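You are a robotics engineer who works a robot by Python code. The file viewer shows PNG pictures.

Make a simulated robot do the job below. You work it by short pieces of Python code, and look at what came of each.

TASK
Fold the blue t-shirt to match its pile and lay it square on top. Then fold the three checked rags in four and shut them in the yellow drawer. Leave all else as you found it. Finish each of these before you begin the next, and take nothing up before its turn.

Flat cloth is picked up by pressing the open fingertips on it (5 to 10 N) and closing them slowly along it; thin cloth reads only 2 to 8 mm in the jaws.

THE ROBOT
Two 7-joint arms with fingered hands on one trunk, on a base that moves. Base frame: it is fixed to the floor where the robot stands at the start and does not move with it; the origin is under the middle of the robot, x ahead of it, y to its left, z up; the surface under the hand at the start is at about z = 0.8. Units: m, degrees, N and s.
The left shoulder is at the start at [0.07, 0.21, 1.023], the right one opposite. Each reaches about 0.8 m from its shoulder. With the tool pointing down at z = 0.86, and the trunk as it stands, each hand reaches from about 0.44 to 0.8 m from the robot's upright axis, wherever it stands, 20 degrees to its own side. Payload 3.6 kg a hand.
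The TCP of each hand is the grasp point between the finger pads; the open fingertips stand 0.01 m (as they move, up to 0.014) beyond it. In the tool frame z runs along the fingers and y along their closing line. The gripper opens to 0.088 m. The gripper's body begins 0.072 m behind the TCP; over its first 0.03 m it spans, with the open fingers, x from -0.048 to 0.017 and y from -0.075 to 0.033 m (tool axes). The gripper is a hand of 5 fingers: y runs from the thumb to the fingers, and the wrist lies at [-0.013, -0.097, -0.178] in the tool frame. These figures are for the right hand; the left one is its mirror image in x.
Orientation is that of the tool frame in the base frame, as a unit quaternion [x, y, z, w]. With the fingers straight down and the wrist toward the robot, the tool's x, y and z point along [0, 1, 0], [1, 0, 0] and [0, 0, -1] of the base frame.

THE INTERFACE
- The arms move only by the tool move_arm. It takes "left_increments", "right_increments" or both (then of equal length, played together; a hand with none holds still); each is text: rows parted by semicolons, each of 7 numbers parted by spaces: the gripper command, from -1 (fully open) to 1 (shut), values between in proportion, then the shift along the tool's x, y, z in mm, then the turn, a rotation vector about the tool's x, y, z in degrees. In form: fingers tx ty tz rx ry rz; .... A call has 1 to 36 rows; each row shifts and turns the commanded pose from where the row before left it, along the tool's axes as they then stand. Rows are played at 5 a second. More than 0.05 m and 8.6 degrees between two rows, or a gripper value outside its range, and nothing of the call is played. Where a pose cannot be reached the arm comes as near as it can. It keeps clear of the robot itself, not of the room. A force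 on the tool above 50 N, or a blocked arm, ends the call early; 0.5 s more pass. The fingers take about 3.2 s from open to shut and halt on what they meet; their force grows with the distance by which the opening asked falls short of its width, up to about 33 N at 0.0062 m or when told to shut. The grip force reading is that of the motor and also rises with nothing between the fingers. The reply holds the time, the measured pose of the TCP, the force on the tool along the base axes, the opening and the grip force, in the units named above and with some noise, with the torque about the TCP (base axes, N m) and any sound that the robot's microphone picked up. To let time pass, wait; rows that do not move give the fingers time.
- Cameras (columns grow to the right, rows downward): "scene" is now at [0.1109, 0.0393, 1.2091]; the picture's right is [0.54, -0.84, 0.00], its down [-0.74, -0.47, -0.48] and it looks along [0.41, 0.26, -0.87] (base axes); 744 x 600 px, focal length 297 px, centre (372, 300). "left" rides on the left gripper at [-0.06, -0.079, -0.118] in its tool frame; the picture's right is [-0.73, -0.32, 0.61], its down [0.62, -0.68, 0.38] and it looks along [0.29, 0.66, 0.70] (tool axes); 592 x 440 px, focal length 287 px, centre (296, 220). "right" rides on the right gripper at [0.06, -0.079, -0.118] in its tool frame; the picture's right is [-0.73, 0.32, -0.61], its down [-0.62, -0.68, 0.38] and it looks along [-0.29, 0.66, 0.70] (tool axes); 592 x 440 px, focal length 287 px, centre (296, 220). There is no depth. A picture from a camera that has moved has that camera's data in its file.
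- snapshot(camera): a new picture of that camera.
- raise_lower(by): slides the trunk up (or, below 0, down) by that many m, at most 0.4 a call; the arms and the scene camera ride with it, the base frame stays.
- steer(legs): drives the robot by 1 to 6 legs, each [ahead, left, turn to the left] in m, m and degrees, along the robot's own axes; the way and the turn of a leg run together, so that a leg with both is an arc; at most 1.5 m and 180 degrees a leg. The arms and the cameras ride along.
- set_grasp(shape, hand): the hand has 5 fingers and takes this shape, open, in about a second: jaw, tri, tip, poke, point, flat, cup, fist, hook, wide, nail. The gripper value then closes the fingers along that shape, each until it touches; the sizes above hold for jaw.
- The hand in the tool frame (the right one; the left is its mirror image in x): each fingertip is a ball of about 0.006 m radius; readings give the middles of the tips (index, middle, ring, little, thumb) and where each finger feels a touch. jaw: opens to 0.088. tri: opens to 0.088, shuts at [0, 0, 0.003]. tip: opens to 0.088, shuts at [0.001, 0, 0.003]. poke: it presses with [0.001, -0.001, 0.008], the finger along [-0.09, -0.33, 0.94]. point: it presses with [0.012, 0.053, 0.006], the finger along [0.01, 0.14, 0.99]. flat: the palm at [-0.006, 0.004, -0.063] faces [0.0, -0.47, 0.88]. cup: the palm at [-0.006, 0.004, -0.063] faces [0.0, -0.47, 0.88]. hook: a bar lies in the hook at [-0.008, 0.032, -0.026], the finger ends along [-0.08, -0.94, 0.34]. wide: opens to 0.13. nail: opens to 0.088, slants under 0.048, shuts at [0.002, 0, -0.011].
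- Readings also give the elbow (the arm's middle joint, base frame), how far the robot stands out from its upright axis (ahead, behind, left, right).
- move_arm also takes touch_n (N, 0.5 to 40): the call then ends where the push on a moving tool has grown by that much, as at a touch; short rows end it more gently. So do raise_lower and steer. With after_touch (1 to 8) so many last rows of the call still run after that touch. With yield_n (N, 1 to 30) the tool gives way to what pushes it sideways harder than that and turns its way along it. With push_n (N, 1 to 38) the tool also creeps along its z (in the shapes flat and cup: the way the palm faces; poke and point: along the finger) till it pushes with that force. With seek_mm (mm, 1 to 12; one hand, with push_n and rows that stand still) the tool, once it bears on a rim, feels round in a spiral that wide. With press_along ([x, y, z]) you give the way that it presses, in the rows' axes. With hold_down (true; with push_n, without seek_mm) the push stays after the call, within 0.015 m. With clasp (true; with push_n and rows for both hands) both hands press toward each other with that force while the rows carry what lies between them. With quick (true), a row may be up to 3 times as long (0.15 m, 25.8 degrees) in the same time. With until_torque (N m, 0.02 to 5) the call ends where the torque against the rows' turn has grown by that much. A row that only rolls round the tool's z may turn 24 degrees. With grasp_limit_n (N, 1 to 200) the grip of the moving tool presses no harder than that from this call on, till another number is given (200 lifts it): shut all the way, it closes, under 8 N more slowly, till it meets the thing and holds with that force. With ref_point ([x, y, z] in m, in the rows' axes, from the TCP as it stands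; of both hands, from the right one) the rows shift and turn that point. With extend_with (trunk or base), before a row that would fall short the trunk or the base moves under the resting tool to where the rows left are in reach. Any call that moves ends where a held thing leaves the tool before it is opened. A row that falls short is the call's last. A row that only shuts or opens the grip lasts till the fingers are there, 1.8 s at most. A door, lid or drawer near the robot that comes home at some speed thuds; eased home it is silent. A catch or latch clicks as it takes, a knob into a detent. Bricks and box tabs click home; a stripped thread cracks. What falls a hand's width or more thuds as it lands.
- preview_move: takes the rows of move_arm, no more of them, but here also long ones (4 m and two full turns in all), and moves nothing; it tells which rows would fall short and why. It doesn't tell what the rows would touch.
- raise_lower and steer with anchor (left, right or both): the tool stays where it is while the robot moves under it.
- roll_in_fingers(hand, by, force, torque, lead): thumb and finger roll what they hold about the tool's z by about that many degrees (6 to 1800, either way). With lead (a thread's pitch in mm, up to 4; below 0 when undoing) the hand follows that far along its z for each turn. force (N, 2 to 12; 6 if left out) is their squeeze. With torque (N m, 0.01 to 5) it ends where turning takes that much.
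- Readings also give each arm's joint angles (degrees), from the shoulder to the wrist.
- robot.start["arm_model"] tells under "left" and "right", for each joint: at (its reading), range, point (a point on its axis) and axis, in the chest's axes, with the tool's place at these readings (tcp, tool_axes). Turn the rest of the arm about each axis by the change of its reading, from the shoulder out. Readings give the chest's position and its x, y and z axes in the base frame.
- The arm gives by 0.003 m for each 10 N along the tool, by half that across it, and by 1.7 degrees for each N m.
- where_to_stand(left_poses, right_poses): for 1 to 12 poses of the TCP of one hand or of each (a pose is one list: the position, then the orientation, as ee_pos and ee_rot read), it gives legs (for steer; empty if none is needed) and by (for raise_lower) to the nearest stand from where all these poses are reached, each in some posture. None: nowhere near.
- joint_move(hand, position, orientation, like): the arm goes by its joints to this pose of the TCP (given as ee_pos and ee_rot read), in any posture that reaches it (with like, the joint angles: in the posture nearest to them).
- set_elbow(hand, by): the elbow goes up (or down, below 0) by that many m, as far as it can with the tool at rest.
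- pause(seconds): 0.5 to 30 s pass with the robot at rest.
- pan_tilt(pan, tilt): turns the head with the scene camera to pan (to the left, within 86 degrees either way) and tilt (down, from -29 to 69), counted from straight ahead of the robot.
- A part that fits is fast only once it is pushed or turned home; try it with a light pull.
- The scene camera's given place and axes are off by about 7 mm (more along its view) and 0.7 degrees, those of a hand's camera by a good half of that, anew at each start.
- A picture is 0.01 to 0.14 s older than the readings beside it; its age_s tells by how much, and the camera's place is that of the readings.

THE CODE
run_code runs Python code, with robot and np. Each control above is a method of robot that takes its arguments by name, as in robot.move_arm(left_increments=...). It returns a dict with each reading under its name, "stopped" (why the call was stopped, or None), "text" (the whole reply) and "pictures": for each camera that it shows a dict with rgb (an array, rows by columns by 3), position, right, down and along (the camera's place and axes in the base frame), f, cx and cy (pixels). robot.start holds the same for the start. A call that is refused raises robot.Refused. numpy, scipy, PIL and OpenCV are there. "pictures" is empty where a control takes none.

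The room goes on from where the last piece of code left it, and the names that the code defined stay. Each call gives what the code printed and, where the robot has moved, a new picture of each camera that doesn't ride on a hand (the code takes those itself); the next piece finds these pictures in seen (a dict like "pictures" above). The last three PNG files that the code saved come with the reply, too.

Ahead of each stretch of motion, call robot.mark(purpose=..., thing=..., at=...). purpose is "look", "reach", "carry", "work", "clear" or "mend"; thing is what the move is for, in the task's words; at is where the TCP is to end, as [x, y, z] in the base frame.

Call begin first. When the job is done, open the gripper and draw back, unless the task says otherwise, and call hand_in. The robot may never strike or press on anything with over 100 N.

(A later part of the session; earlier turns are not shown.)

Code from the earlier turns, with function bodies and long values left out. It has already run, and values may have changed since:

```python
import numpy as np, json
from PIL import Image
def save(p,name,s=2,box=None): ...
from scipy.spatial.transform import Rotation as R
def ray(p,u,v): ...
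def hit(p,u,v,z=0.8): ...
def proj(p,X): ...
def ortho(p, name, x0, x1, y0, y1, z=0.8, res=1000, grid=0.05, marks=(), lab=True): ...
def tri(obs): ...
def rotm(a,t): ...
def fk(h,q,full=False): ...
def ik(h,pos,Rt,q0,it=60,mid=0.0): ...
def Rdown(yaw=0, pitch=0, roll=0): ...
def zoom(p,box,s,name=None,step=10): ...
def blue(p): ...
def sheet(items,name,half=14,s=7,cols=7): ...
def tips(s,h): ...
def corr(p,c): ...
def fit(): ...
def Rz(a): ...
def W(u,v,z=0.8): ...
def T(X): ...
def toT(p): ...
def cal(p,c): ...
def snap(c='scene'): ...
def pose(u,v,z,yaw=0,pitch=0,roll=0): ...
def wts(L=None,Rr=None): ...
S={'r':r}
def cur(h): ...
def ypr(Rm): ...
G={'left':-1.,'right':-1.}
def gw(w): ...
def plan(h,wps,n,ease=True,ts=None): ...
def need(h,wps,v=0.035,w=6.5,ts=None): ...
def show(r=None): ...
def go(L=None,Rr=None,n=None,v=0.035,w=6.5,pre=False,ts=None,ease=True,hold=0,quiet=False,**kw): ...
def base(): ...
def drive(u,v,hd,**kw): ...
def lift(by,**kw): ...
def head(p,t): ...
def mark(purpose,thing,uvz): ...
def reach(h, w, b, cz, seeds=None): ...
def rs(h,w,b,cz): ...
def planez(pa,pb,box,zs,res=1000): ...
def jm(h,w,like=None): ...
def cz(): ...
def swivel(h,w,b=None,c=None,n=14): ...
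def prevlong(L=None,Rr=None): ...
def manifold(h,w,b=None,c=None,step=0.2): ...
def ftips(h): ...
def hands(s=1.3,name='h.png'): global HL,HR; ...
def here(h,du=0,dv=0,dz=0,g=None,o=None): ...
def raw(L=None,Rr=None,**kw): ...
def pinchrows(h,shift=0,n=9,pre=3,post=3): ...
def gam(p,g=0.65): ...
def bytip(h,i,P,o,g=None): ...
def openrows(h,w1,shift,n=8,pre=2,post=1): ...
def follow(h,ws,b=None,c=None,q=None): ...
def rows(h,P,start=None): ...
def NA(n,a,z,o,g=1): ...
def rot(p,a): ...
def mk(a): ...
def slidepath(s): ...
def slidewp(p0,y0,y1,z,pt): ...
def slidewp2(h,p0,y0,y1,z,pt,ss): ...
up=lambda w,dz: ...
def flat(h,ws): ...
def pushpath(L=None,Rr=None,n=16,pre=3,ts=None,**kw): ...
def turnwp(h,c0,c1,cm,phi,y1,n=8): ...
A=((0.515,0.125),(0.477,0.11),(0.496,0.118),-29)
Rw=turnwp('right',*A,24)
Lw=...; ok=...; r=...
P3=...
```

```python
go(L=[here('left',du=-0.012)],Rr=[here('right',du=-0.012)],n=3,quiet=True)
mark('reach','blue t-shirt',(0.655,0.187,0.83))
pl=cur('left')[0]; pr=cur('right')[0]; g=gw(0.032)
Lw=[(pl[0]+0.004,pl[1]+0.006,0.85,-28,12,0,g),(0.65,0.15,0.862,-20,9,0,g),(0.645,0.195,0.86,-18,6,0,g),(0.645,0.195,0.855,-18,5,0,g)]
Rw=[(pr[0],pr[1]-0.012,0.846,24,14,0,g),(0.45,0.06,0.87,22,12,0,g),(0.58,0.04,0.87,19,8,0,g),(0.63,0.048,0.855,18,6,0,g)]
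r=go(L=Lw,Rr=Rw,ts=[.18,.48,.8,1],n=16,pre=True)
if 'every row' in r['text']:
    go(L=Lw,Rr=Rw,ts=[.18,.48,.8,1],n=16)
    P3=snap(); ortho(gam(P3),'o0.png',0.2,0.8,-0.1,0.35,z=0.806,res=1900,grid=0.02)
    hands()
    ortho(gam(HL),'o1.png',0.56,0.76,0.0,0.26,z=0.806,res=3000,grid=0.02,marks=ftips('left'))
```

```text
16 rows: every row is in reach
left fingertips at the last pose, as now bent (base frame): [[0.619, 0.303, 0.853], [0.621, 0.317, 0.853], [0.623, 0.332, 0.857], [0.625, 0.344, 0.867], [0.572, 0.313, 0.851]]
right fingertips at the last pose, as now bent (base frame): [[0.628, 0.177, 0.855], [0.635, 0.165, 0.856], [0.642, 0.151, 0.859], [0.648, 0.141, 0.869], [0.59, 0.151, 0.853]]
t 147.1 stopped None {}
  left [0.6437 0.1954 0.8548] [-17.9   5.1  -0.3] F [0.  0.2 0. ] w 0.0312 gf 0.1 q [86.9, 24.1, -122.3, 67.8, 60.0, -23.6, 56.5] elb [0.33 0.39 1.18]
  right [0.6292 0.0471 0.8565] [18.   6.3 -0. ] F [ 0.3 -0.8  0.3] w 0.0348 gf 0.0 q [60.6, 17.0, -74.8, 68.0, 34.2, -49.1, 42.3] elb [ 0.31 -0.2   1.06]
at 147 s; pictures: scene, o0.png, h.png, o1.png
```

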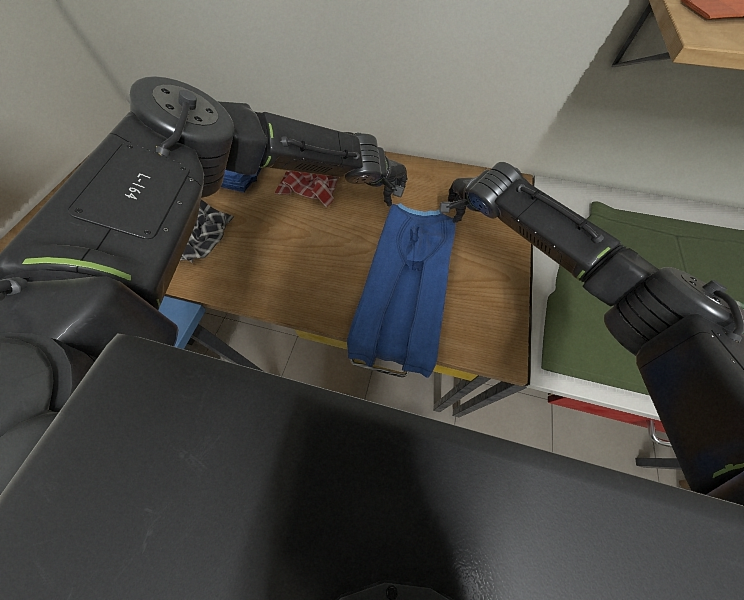

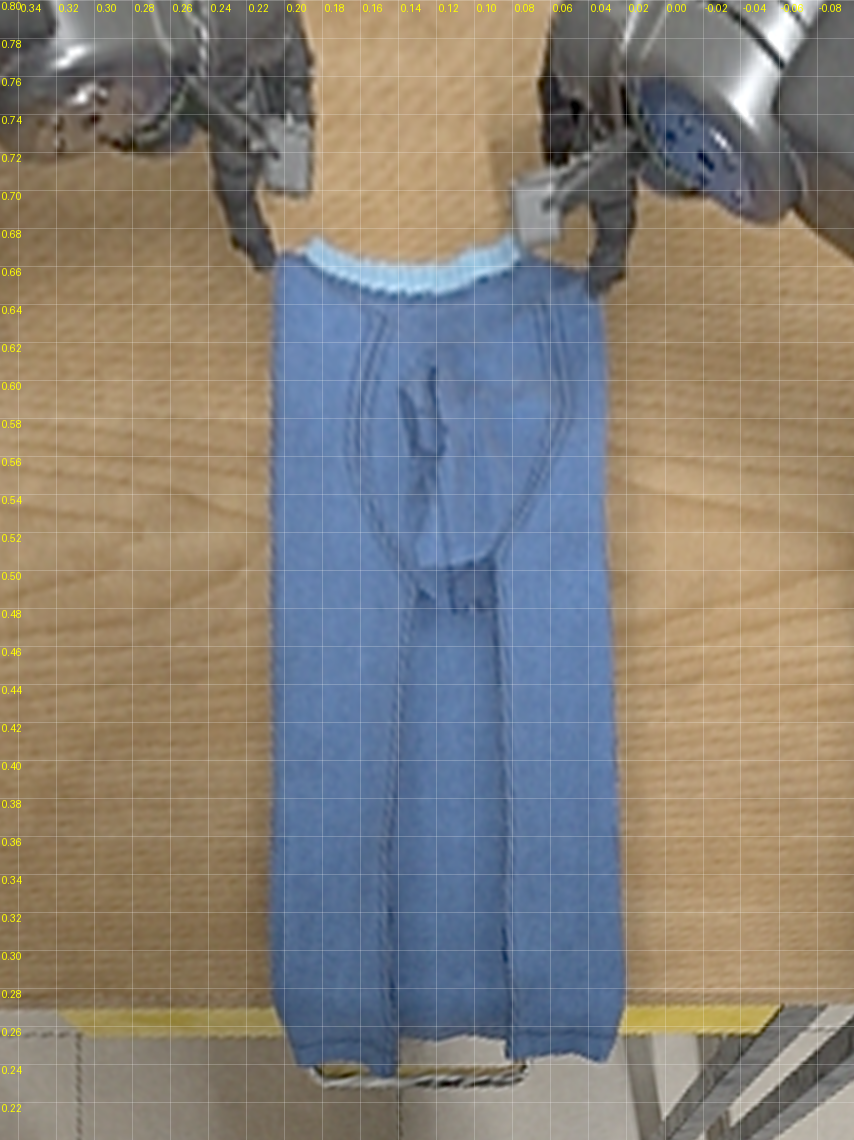

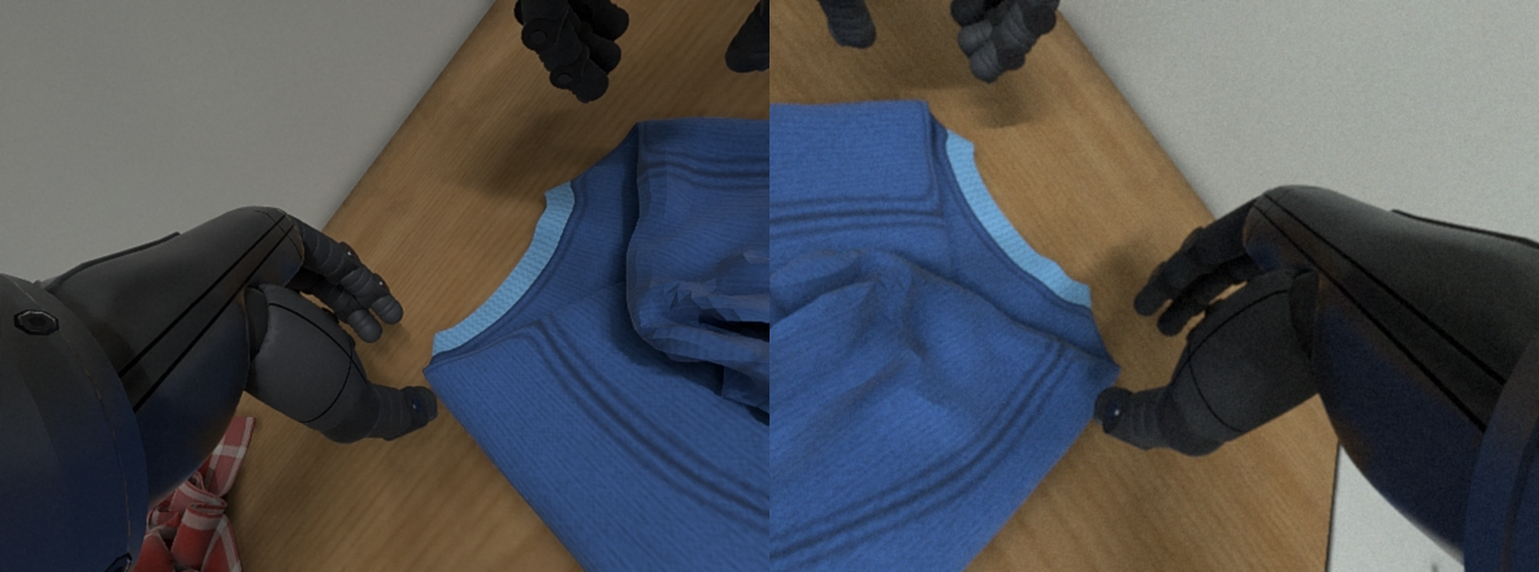

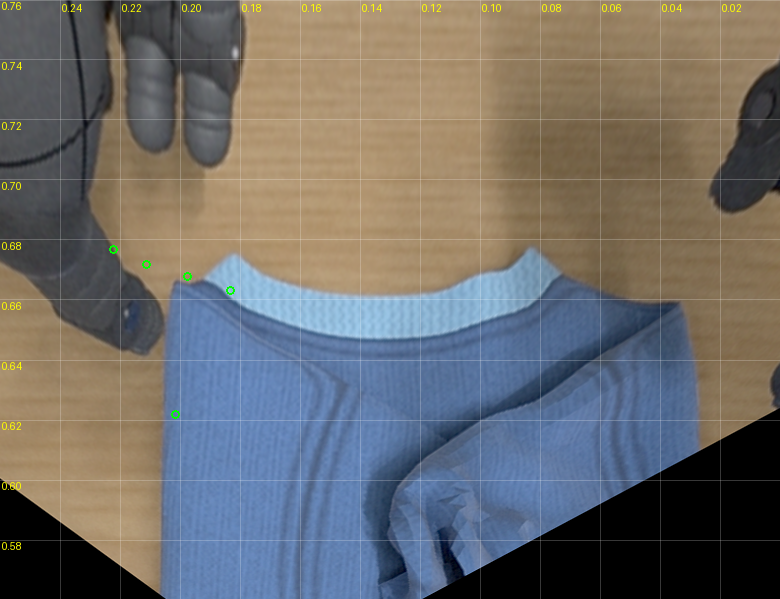

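```python
lift(-0.045,anchor='both')
Lw=[(0.654,0.185,0.835,-15,-3,0,G['left']),(0.655,0.184,0.818,-15,-4,0,G['left'])]; Rw=[(0.647,0.055,0.835,15,-3,0,G['right']),(0.648,0.056,0.818,15,-4,0,G['right'])]
r=go(L=Lw,Rr=Rw,n=6,ts=[.55,1],pre=True)
if 'every row' in r['text']:
    go(L=Lw,Rr=Rw,n=6,ts=[.55,1],quiet=True)
    go(L=[here('left',dz=-0.006)],Rr=[here('right',dz=-0.006)],n=2,ease=False,touch_n=3,quiet=True)
    raw(L=pinchrows('left',-6),Rr=pinchrows('right',-6),push_n=7)
    hands(); P3=snap(); ortho(gam(P3),'o0.png',0.2,0.8,-0.1,0.35,z=0.806,res=1900,grid=0.02,marks=mk(0))
```

```text
chest [-0.0361, 0.0664, 1.164] None
6 rows: every row is in reach
left fingertips at the last pose, as now bent (base frame): [[0.631, 0.295, 0.811], [0.632, 0.309, 0.811], [0.634, 0.324, 0.815], [0.637, 0.336, 0.825], [0.587, 0.302, 0.816]]
right fingertips at the last pose, as now bent (base frame): [[0.645, 0.188, 0.812], [0.651, 0.176, 0.813], [0.658, 0.162, 0.816], [0.666, 0.153, 0.826], [0.605, 0.165, 0.818]]
t 185.5 stopped stopped in row 10 (left hand): the held thing left the tool; the commanded pose is now the measured one {'left_touch': [[-0.0077, 0.0108, 0.0094], None, None, None, None], 'right_touch': [[0.0079, 0.0243, 0.0102], None, None, None, None]}
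  left [0.6503 0.185  0.8103] [-14.9  -4.1   0.2] F [-0.2  0.   3.9] w 0.0099 gf 0.1 q [84.2, 17.5, -116.8, 55.3, 81.5, -34.1, 35.3] elb [0.34 0.35 1.12]
  right [0.6438 0.0555 0.8118] [15.  -3.8  0.3] F [-0.2 -0.3  1.9] w 0.0351 gf 0.0 q [64.9, 6.5, -72.1, 48.9, 45.4, -54.4, 31.1] elb [ 0.32 -0.15  1.04]
at 186 s; pictures: scene, h.png, o0.png
```

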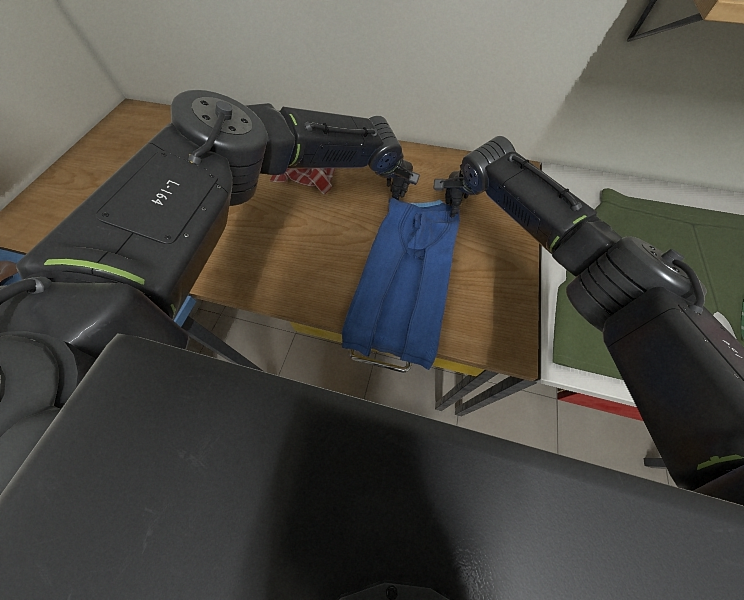

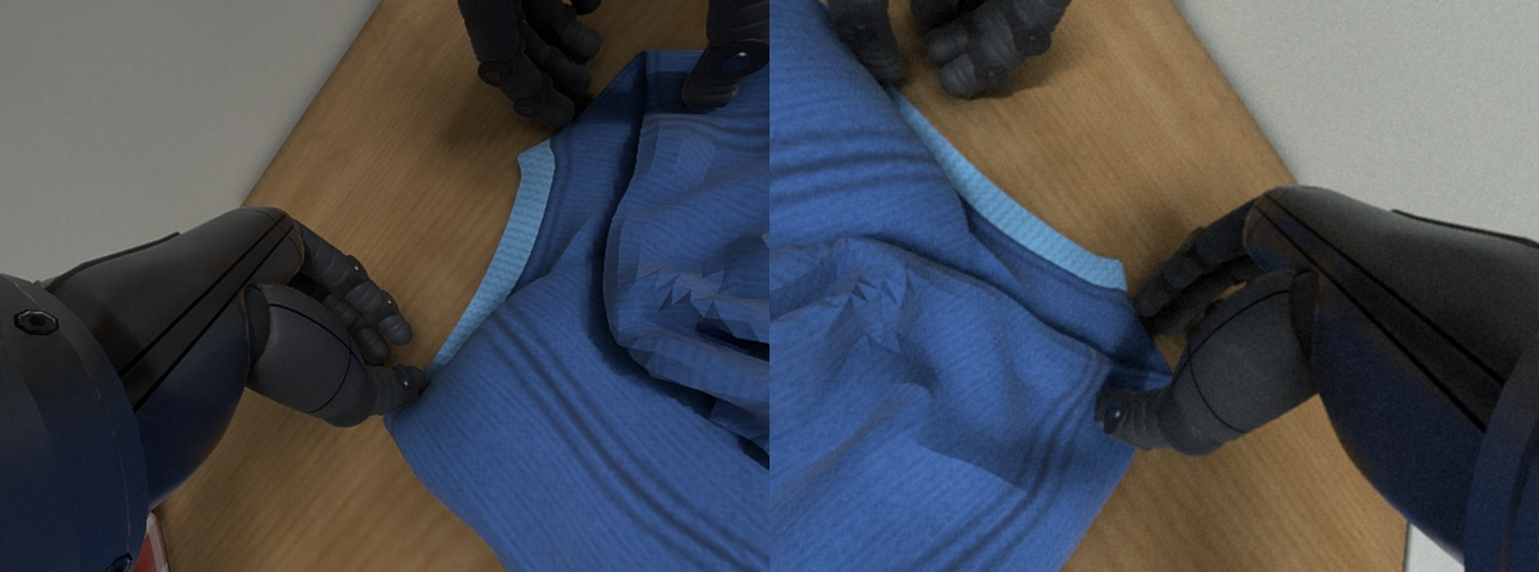

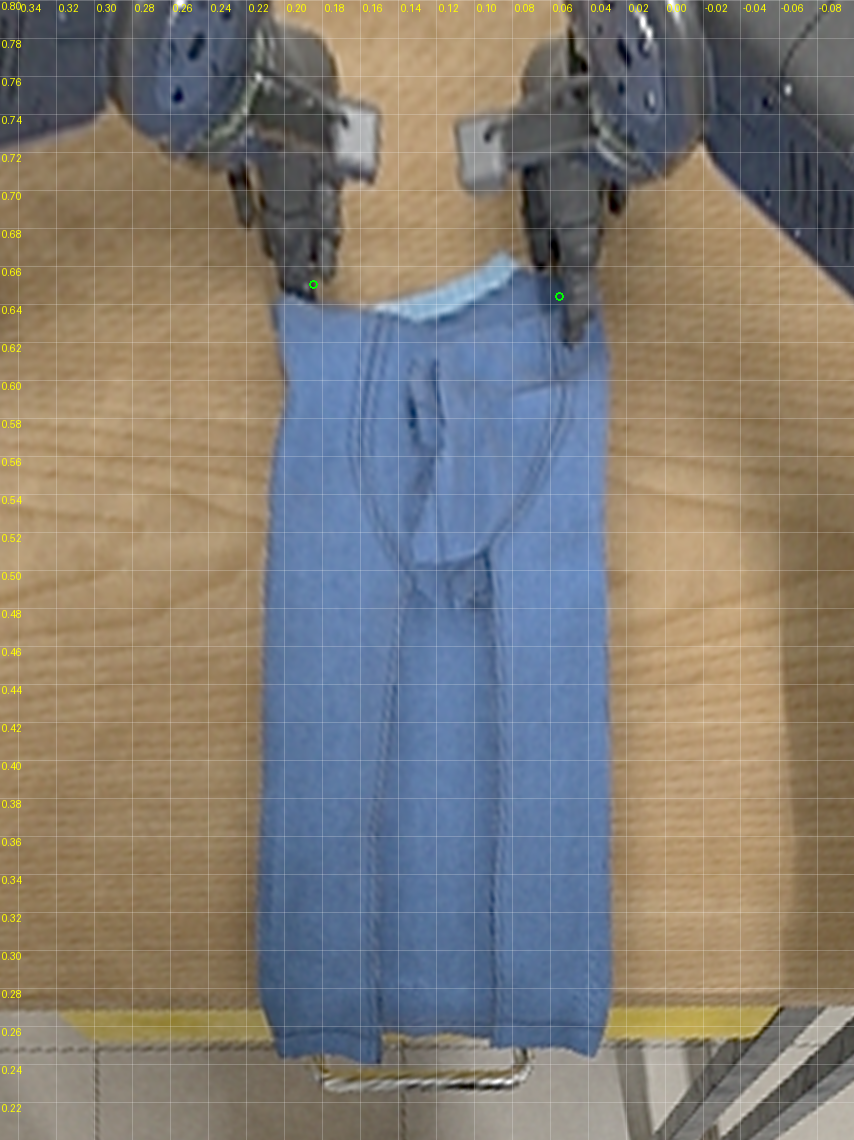

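```python
print(S['r']['text'][:1800])
print(np.round(ftips('left'),4)); print(np.round(ftips('right'),4))
ortho(gam(HL),'o1.png',0.56,0.72,0.02,0.24,z=0.806,res=3600,grid=0.02,marks=ftips('left'))
zoom(gam(HR),(0,0,330,260),4,'z1.png',0)
```

```text
time: 185.5
left_ee_pos: [0.6052, 0.3015, 0.8103]
left_ee_rot: [0.733, 0.68, -0.023, -0.027]
left_contact_force: [-0.2, 0.0, 3.9]
left_wrist_torque: [-0.03, 0.02, 0.0]
left_width: 0.0099
left_finger_force: 0.1
left_shape: jaw
left_fingertips: [[-0.0052, 0.0091, 0.0037], [0.0093, 0.0102, 0.003], [0.0234, 0.0083, 0.0], [0.0359, 0.0109, -0.0104], [0.0, -0.0123, 0.0021]]
left_touch: [[-0.0077, 0.0108, 0.0094], -, -, -, -]
left_joint angles: [84.2, 17.5, -116.8, 55.3, 81.5, -34.1, 35.3]
left_elbow: [0.269, 0.406, 1.1211]
right_ee_pos: [0.6226, 0.173, 0.8118]
right_ee_rot: [0.533, 0.846, -0.027, -0.02]
right_contact_force: [-0.1, -0.3, 1.9]
right_wrist_torque: [0.03, 0.04, 0.03]
right_width: 0.0351
right_finger_force: 0.0
right_shape: jaw
right_fingertips: [[0.0054, 0.0233, 0.0028], [-0.0085, 0.0233, 0.0025], [-0.0245, 0.0234, 0.0003], [-0.0361, 0.0246, -0.0088], [0.0003, -0.0238, 0.0015]]
right_touch: [[0.0079, 0.0243, 0.0102], -, -, -, -]
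right_joint angles: [64.9, 6.5, -72.1, 48.9, 45.4, -54.4, 31.1]
right_elbow: [0.346, -0.083, 1.041]
left joints allow a turn about the tool's z of: [10.0, -60.0]
right joints allow a turn about the tool's z of: [40.0, -30.0]
trunk travel left (down, up): [-0.7, 0.24]
robot x, y, heading: [-0.0438, 0.0661, 10.6]
stands out: [0.73, 0.27, 0.36, 0.29]
chest position: [-0.0368, 0.066, 1.164]
chest axes: [[0.9826, 0.1856, -0.0031], [-0.1856, 0.9826, -0.0002], [0.0031, 0.0007, 1.0]]
head pan, tilt: [15.0, 62.0]
stopped in row 10 (left hand): the held thing left the tool; the commanded pose is now the measured one
[[0.6575 0.1777 0.8059]
 [0.6624 0.1915 0.8066]
 [0.6644 0.2055 0.8098]
 [0.6708 0.2167 0.82  ]
 [0.6383 0.1882 0.8091]]
[[0.6647 0.0667 0.8075]
 [0.6683 0.0533 0.8077]
 [0.6727 0.0379 0.8098]
 [0.6774 0.0271 0.8188]
 [0.6207 0.0497 0.8119]]
at 186 s; pictures: o1.png, z1.png
```

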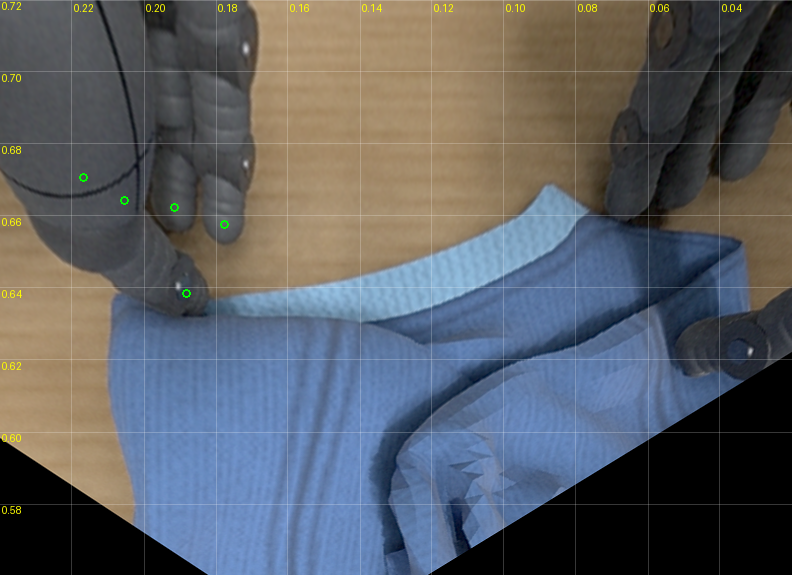

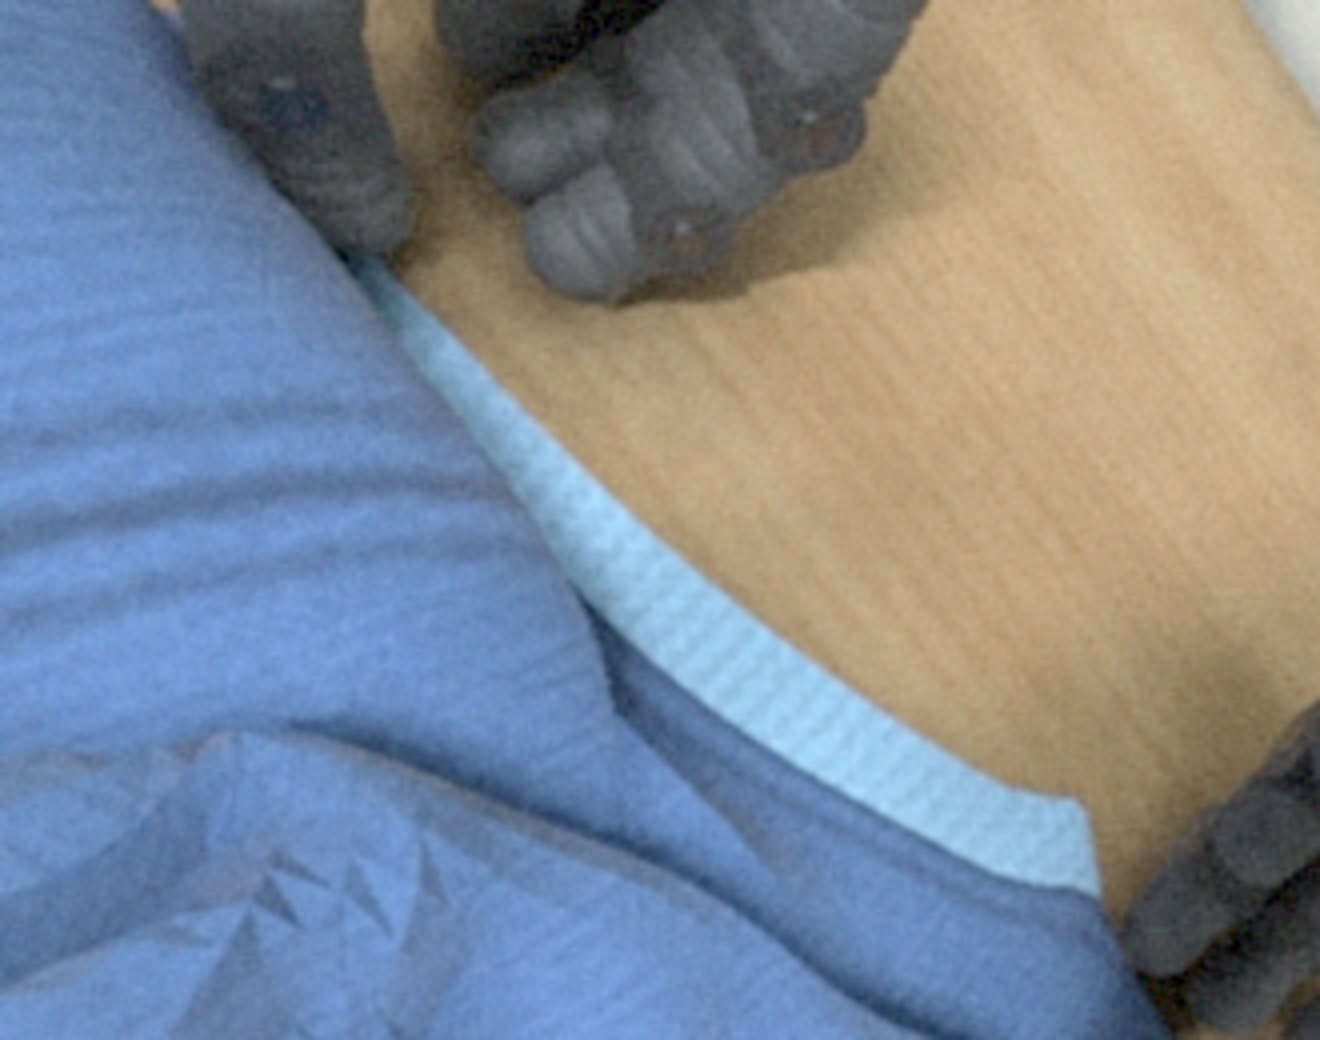

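```python
mark('mend','blue t-shirt',(0.66,0.187,0.84))
G['left']=gw(0.0099); G['right']=gw(0.035)
go(L=[(0.668,0.183,0.822,-15,0,0,gw(0.012)),(0.66,0.187,0.845,-15,0,0,gw(0.034))],n=7,ts=[.45,1])
hands(); ortho(gam(HL),'o1.png',0.56,0.72,0.02,0.24,z=0.806,res=3600,grid=0.02,marks=ftips('left'))
zoom(gam(HR),(0,0,330,260),4,'z1.png',0)
```

```text
t 187.9 stopped None {'right_touch': [[0.0087, 0.0247, 0.0101], None, None, None, None]}
  left [0.66   0.1876 0.8457] [-15.1   0.2   0. ] F [ 0.1 -0.  -0.3] w 0.0336 gf 0.0 q [87.9, 20.8, -116.2, 61.1, 76.2, -33.2, 40.7] elb [0.34 0.37 1.14]
  right [0.6442 0.0556 0.812 ] [15.  -4.   0.2] F [ 0.6 -0.4  2.4] w 0.0345 gf 0.1 q [64.9, 6.4, -72.1, 48.8, 45.4, -54.5, 31.1] elb [ 0.32 -0.15  1.04]
at 188 s; pictures: scene, h.png, o1.png, z1.png
```

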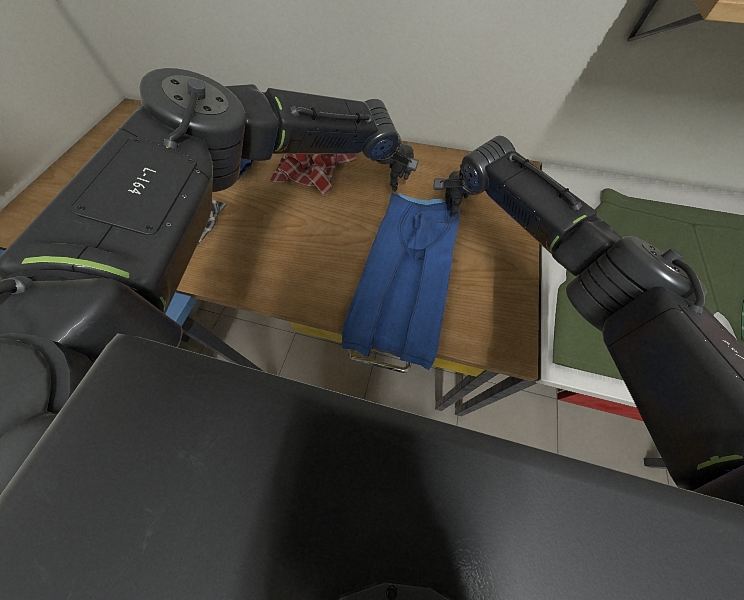

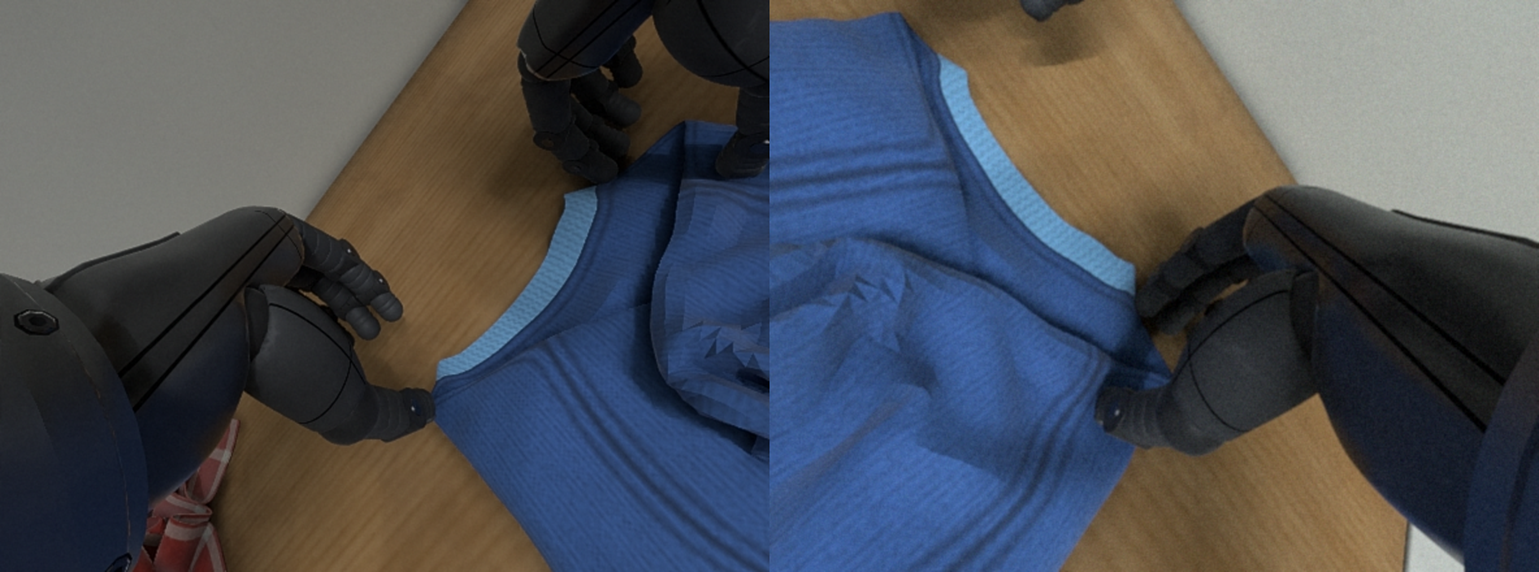

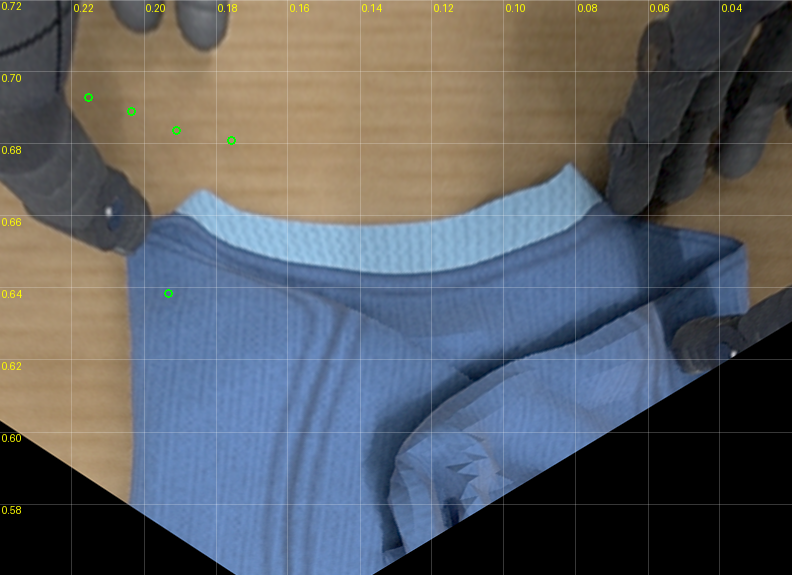

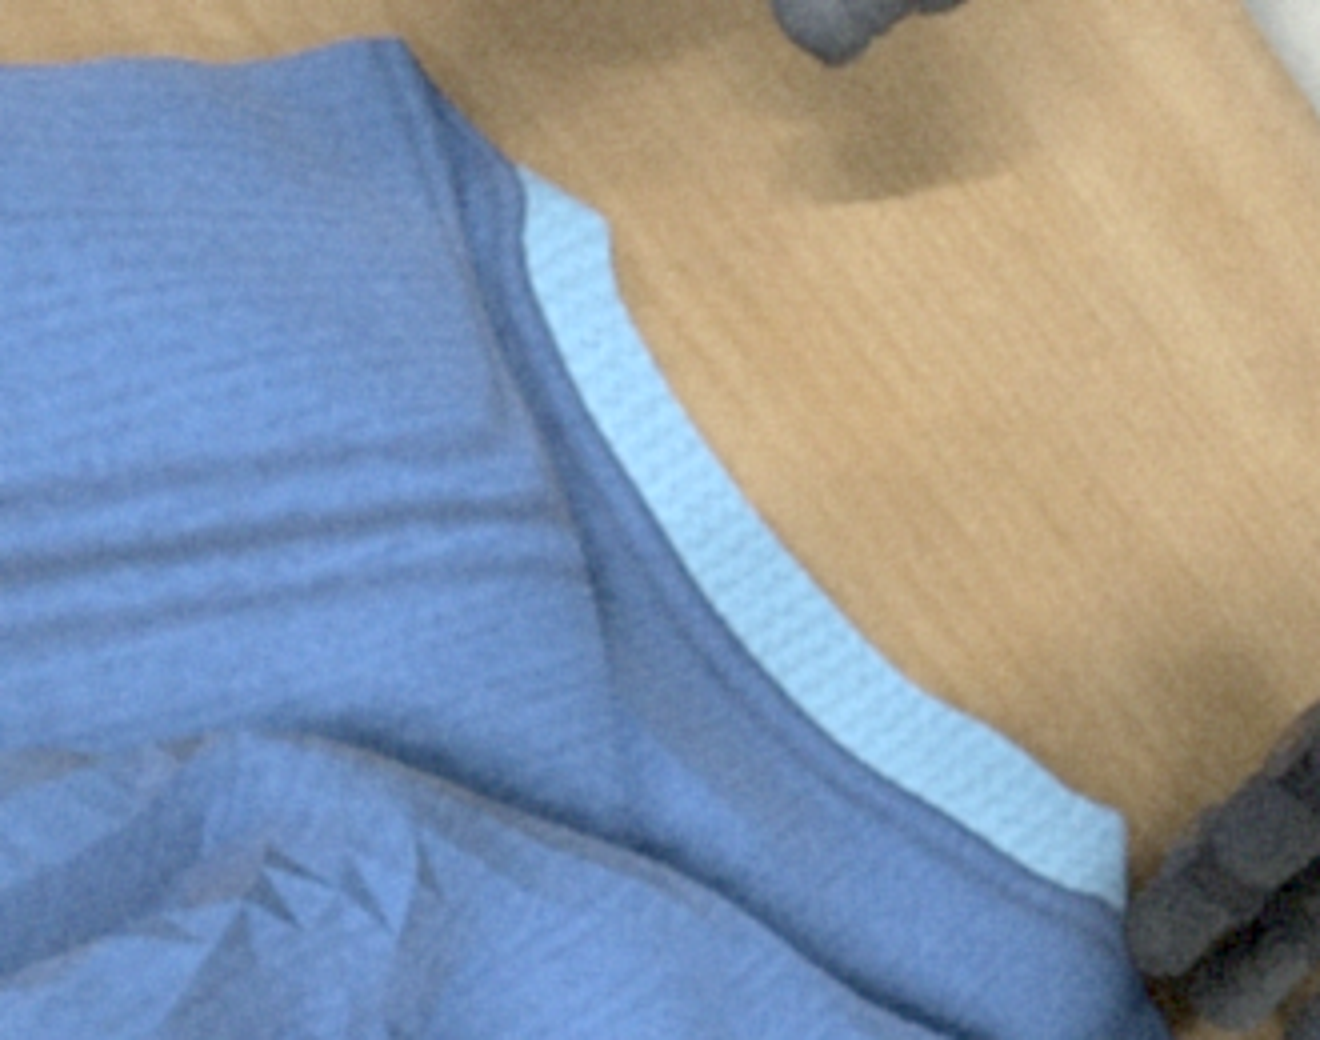

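```python
mark('reach','blue t-shirt',(0.648,0.184,0.811))
go(L=[(0.65,0.184,0.825,-15,-1,0,G['left']),(0.647,0.183,0.8105,-15,-1,0,G['left'])],Rr=[(0.645,0.056,0.8135,15,-2,0,G['right']),(0.645,0.056,0.8108,15,-1,0,G['right'])],n=8,ts=[.45,1])
print(np.round(ftips('left'),4)); print(np.round(ftips('right'),4))
```

```text
t 190.0 stopped None {}
  left [0.647  0.183  0.8123] [-15.1  -1.   -0. ] F [0.6 0.5 4.8] w 0.0348 gf 0.1 q [85.1, 19.4, -118.3, 60.3, 73.7, -31.2, 44.1] elb [0.34 0.36 1.13]
  right [0.644  0.0563 0.8126] [15.  -0.9  0.2] F [ 1.1 -0.   4.2] w 0.0342 gf 0.0 q [63.7, 8.2, -72.6, 52.6, 42.1, -52.7, 34.5] elb [ 0.32 -0.15  1.04]
[[0.6681 0.171  0.8096]
 [0.6709 0.1864 0.8085]
 [0.6762 0.199  0.8121]
 [0.6802 0.2109 0.8224]
 [0.6258 0.1895 0.8109]]
[[0.6655 0.0674 0.8083]
 [0.6687 0.0541 0.8097]
 [0.673  0.0387 0.8118]
 [0.6773 0.0278 0.8209]
 [0.6207 0.0496 0.8092]]
at 190 s; pictures: scene
```

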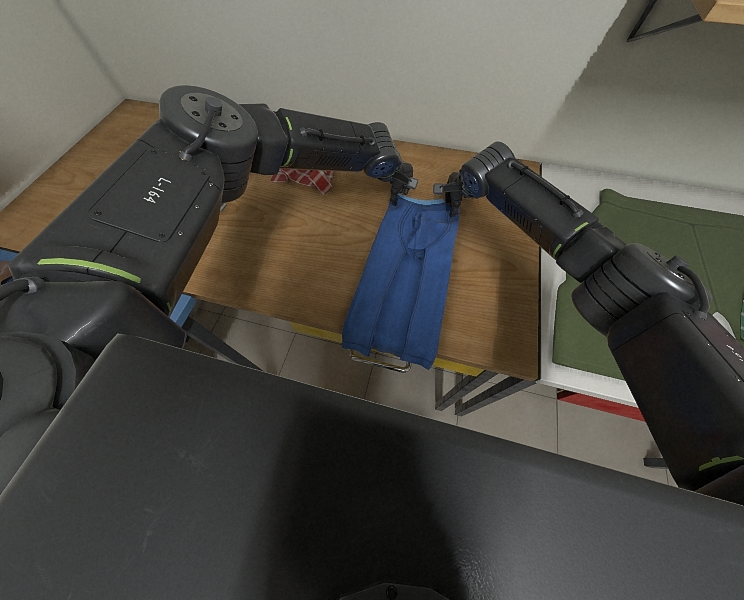

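```python
def closerows(h,shift=0,dz=1.0,n=8,post=2):
    g0=G[h]; return [[g0+(1-g0)*(i+1)/n,0,shift/n,dz/n,0,0,0] for i in range(n)]+[[1,0,0,0,0,0,0]]*post
raw(L=closerows('left',0,1.2),Rr=closerows('right',0,1.2))
hands(); P3=snap(); ortho(gam(P3),'o0.png',0.2,0.8,-0.1,0.35,z=0.806,res=1900,grid=0.02,marks=mk(0))
```

```text
t 192.8 stopped stopped in row 7 (right hand): the held thing left the tool; the commanded pose is now the measured one {}
  left [0.647  0.1829 0.8108] [-15.1  -1.   -0. ] F [0.4 0.5 1.7] w 0.0042 gf 16.4 q [85.0, 19.5, -118.4, 60.5, 73.3, -31.1, 44.5] elb [0.34 0.36 1.13]
  right [0.6449 0.0563 0.8099] [15.  -0.9  0.2] F [0.5 0.  2.7] w 0.0045 gf 0.1 q [63.5, 8.1, -72.6, 52.3, 41.9, -52.3, 34.5] elb [ 0.32 -0.15  1.04]
at 193 s; pictures: scene, h.png, o0.png
```

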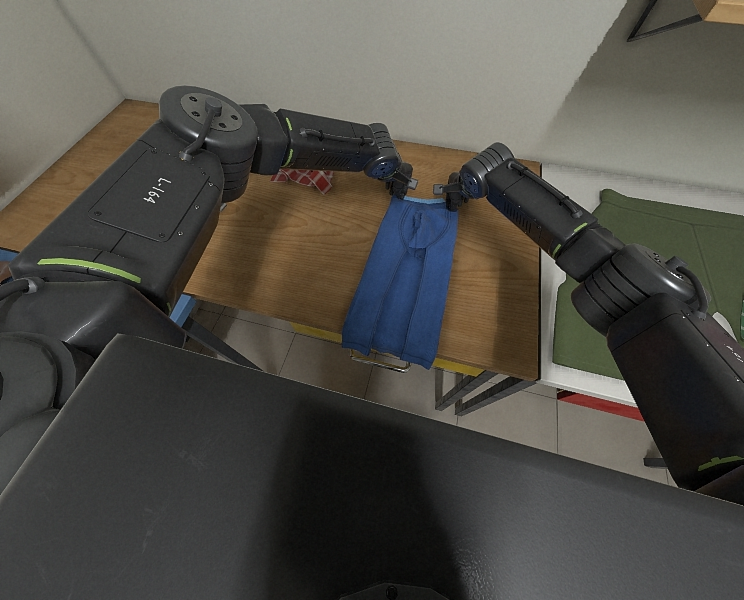

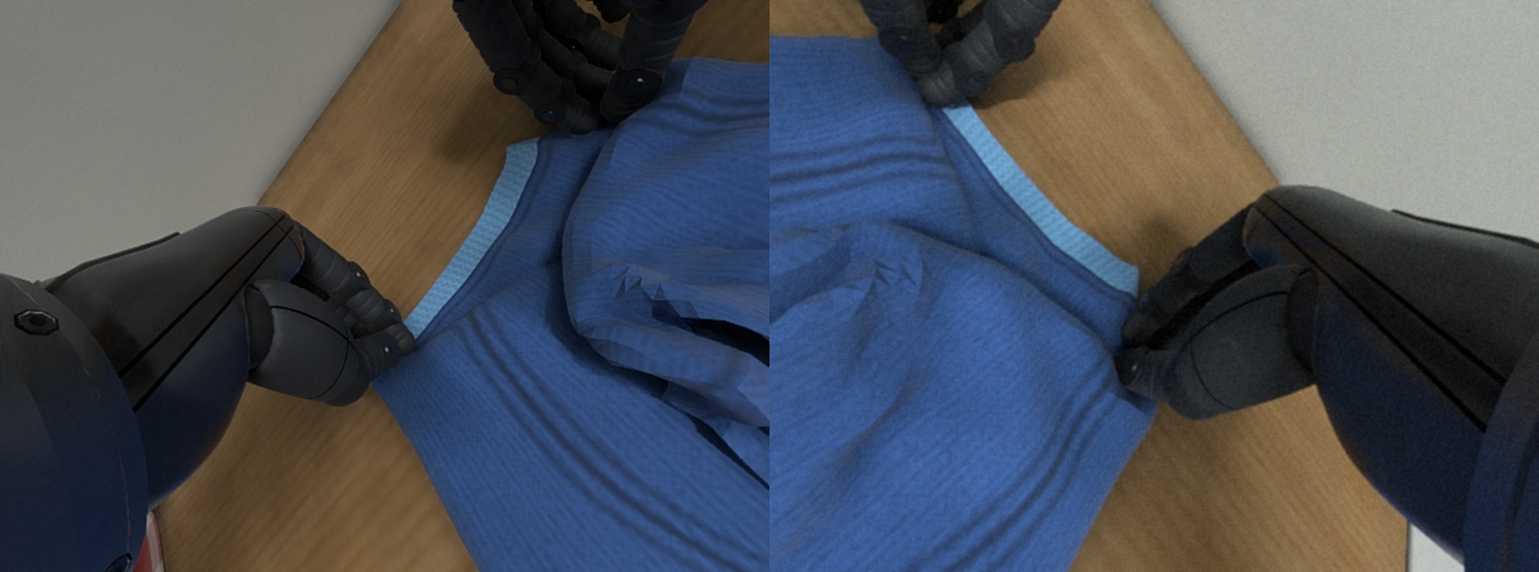

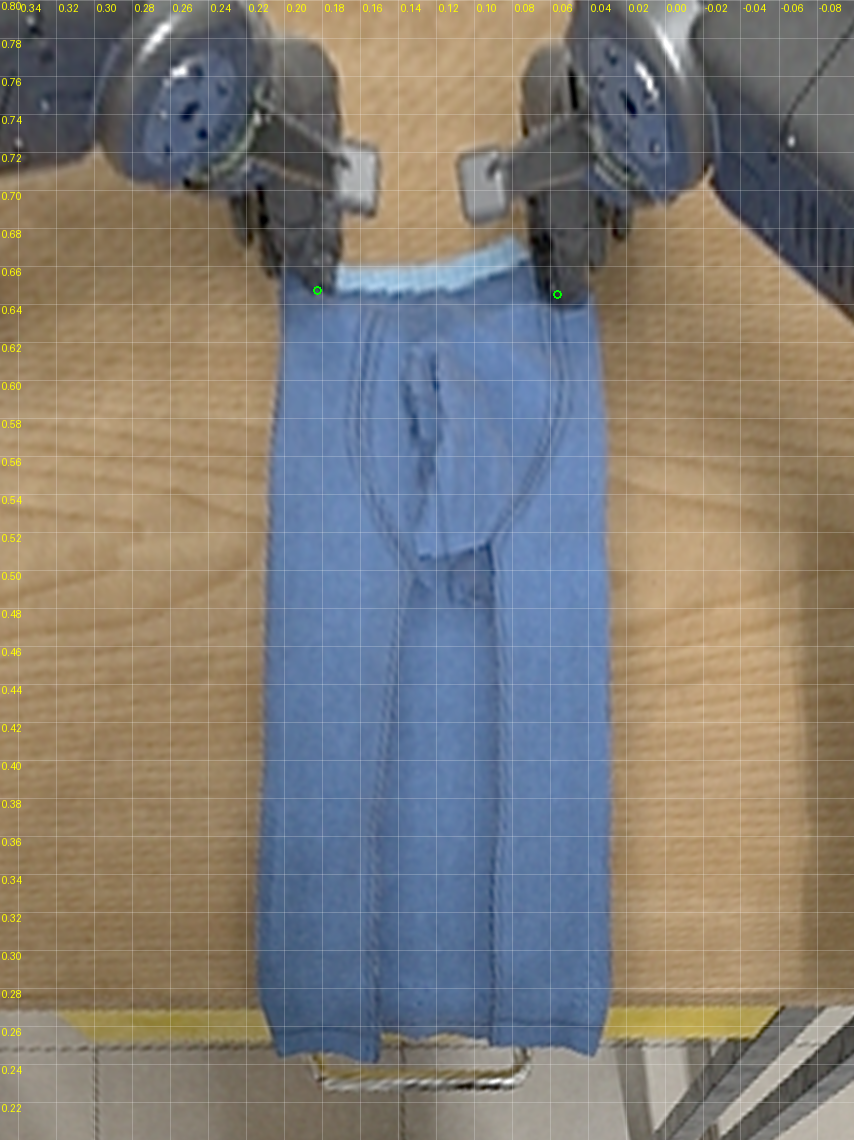

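```python
print(np.round(ftips('left'),4)); print(np.round(ftips('right'),4))
a=zoom(gam(HL,0.5),(340,0,592,180),3.0,None,0); b=zoom(gam(HR,0.5),(20,0,272,180),3.0,None,0)
c=zoom(gam(HL,0.5),(200,170,452,350),3.0,None,0); d=zoom(gam(HR,0.5),(160,170,412,350),3.0,None,0)
Image.fromarray(np.vstack([np.hstack([a,b]),np.hstack([c,d])])).save('z1.png')
```

```text
[[0.6512 0.1748 0.8088]
 [0.6555 0.1904 0.8088]
 [0.6579 0.2044 0.8101]
 [0.6632 0.2162 0.8214]
 [0.6505 0.1825 0.8139]]
[[0.6496 0.0641 0.8078]
 [0.6533 0.0484 0.8086]
 [0.6577 0.036  0.8096]
 [0.6637 0.024  0.8199]
 [0.6537 0.0573 0.8141]]
at 193 s; pictures: z1.png
```

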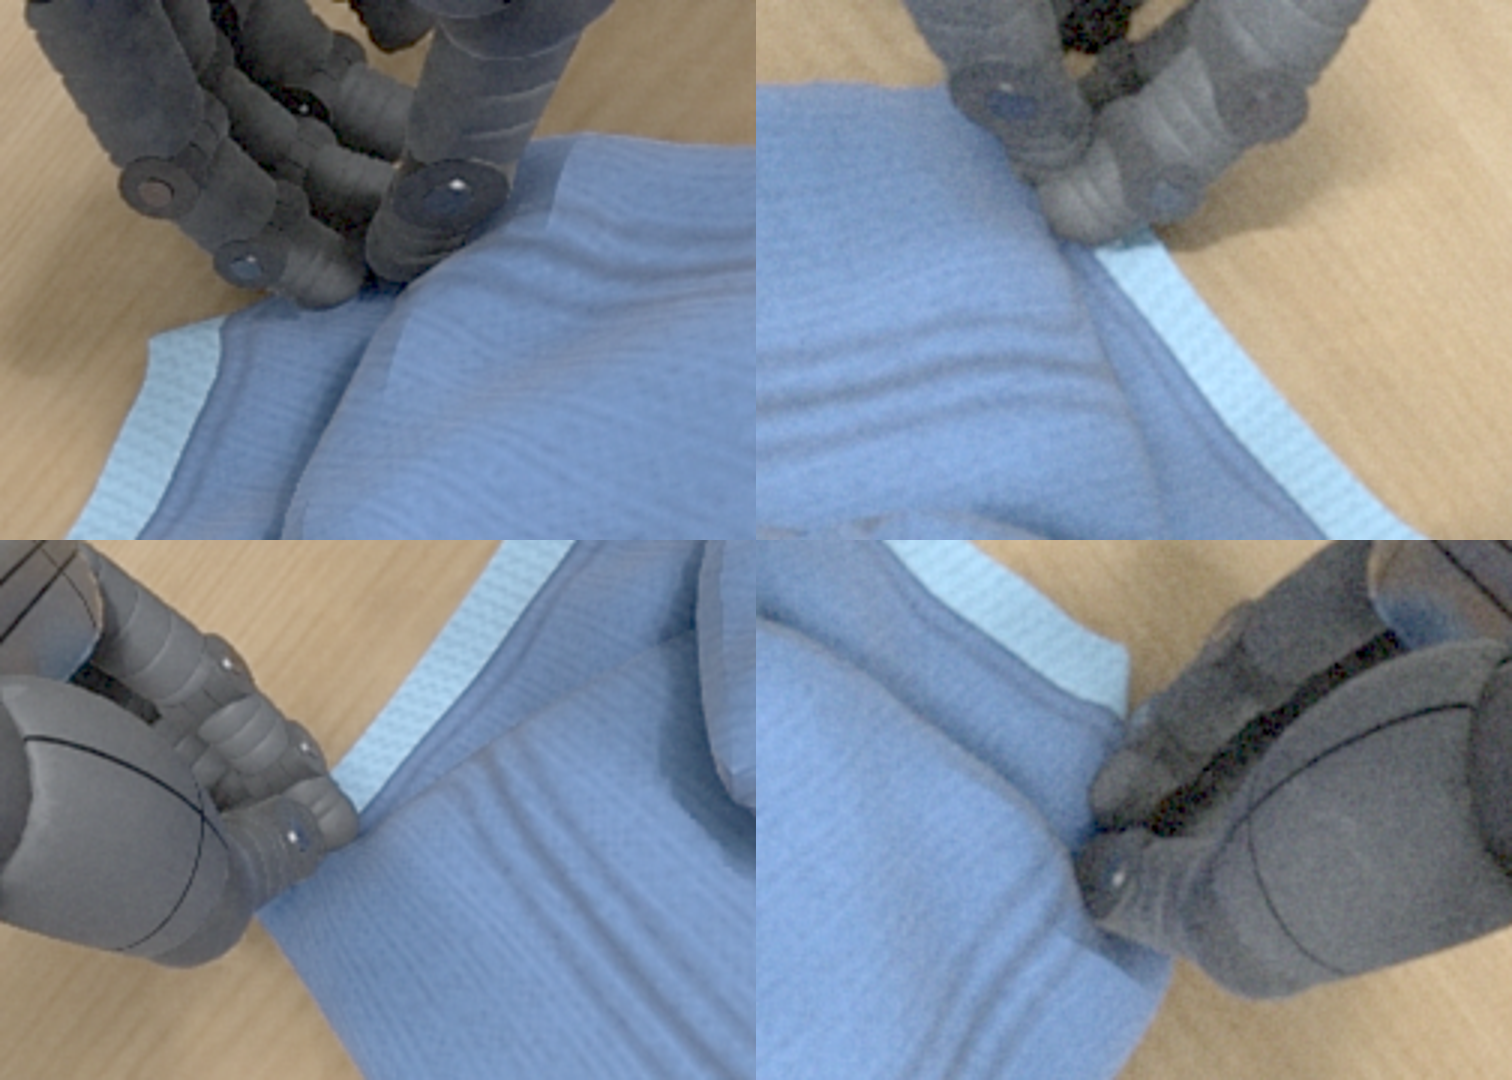

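```python
mark('mend','blue t-shirt',(0.638,0.195,0.83))
G['left']=gw(0.004); G['right']=gw(0.0045)
g=gw(0.032)
go(L=[(0.648,0.184,0.828,-17,0,0,gw(0.012)),(0.64,0.20,0.845,-32,0,0,g)],Rr=[(0.646,0.055,0.828,17,0,0,gw(0.012)),(0.635,0.04,0.845,32,0,0,g)],n=7,ts=[.35,1],quiet=True)
drive(0.02,0.12,0,anchor='both'); show()
hands(); ortho(gam(HL),'o1.png',0.56,0.72,0.0,0.24,z=0.806,res=3600,grid=0.02,marks=ftips('left'))
def lean(yaw,a,pitch=0): return tuple(ypr(R.from_euler('y',-a,degrees=True).as_matrix()@Rdown(yaw,pitch,0)))
print(lean(70,40),Rdown(*lean(70,40))[:,2])
follow('left',[(0.64,0.195,0.83,-55,0,0),(0.64,0.195,0.812,-70,0,0),(0.658,0.195,0.812,-70,0,0)]); follow('right',[(0.634,0.045,0.83,55,0,0),(0.634,0.045,0.812,70,0,0),(0.652,0.045,0.812,70,0,0)])
```

```text
base [0.026 0.113 0.2  ] None [0.68, 0.27, 0.41, 0.42]
t 197.6 stopped None {}
  left [0.6392 0.1976 0.8458] [-31.8  -0.1   0.1] F [0.  0.2 0.1] w 0.033 gf 0.0 q [90.6, 27.6, -117.3, 80.8, 71.0, -30.4, 37.3] elb [0.38 0.45 1.15]
  right [0.634  0.0368 0.8462] [32.   0.2 -0.1] F [ 0.8 -0.6  0.2] w 0.0318 gf 0.1 q [60.0, 30.2, -69.3, 82.9, 52.1, -55.3, 19.5] elb [ 0.34 -0.22  1.03]
(np.float64(74.42060608605229), np.float64(12.700006228022627), np.float64(-38.255628417982344)) [ 6.42787610e-01 -1.35125521e-16 -7.66044443e-01]
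   left [0.64, 0.195, 0.83, -55.0, 0.0, 0.0] [ 68  28 -82  69  86 -45 -21] err 0.000 mg 35 elb [0.36 0.44 1.06] wr [0.59 0.28 1.01]
   left [0.64, 0.195, 0.812, -70.0, 0.0, 0.0] [ 63  23 -72  56  94 -55 -49] err 0.000 mg 26 elb [0.36 0.42 1.04] wr [0.62 0.29 0.99]
   left [0.658, 0.195, 0.812, -70.0, 0.0, 0.0] [ 64  18 -69  47  94 -57 -55] err 0.000 mg 23 elb [0.37 0.39 1.04] wr [0.64 0.29 0.99]
   right [0.634, 0.045, 0.83, 55.0, 0.0, 0.0] [ 63  27 -73  71  77 -50 -18] err 0.000 mg 30 elb [ 0.35 -0.21  1.04] wr [ 0.59 -0.04  1.01]
   right [0.634, 0.045, 0.812, 70.0, 0.0, 0.0] [ 62  23 -71  59  90 -55 -45] err 0.000 mg 26 elb [ 0.36 -0.19  1.04] wr [ 0.61 -0.05  0.99]
   right [0.652, 0.045, 0.812, 70.0, 0.0, 0.0] [ 64  19 -70  50  92 -56 -51] err 0.000 mg 24 elb [ 0.37 -0.17  1.04] wr [ 0.63 -0.05  0.99]
at 198 s; pictures: scene, h.png, o1.png
```

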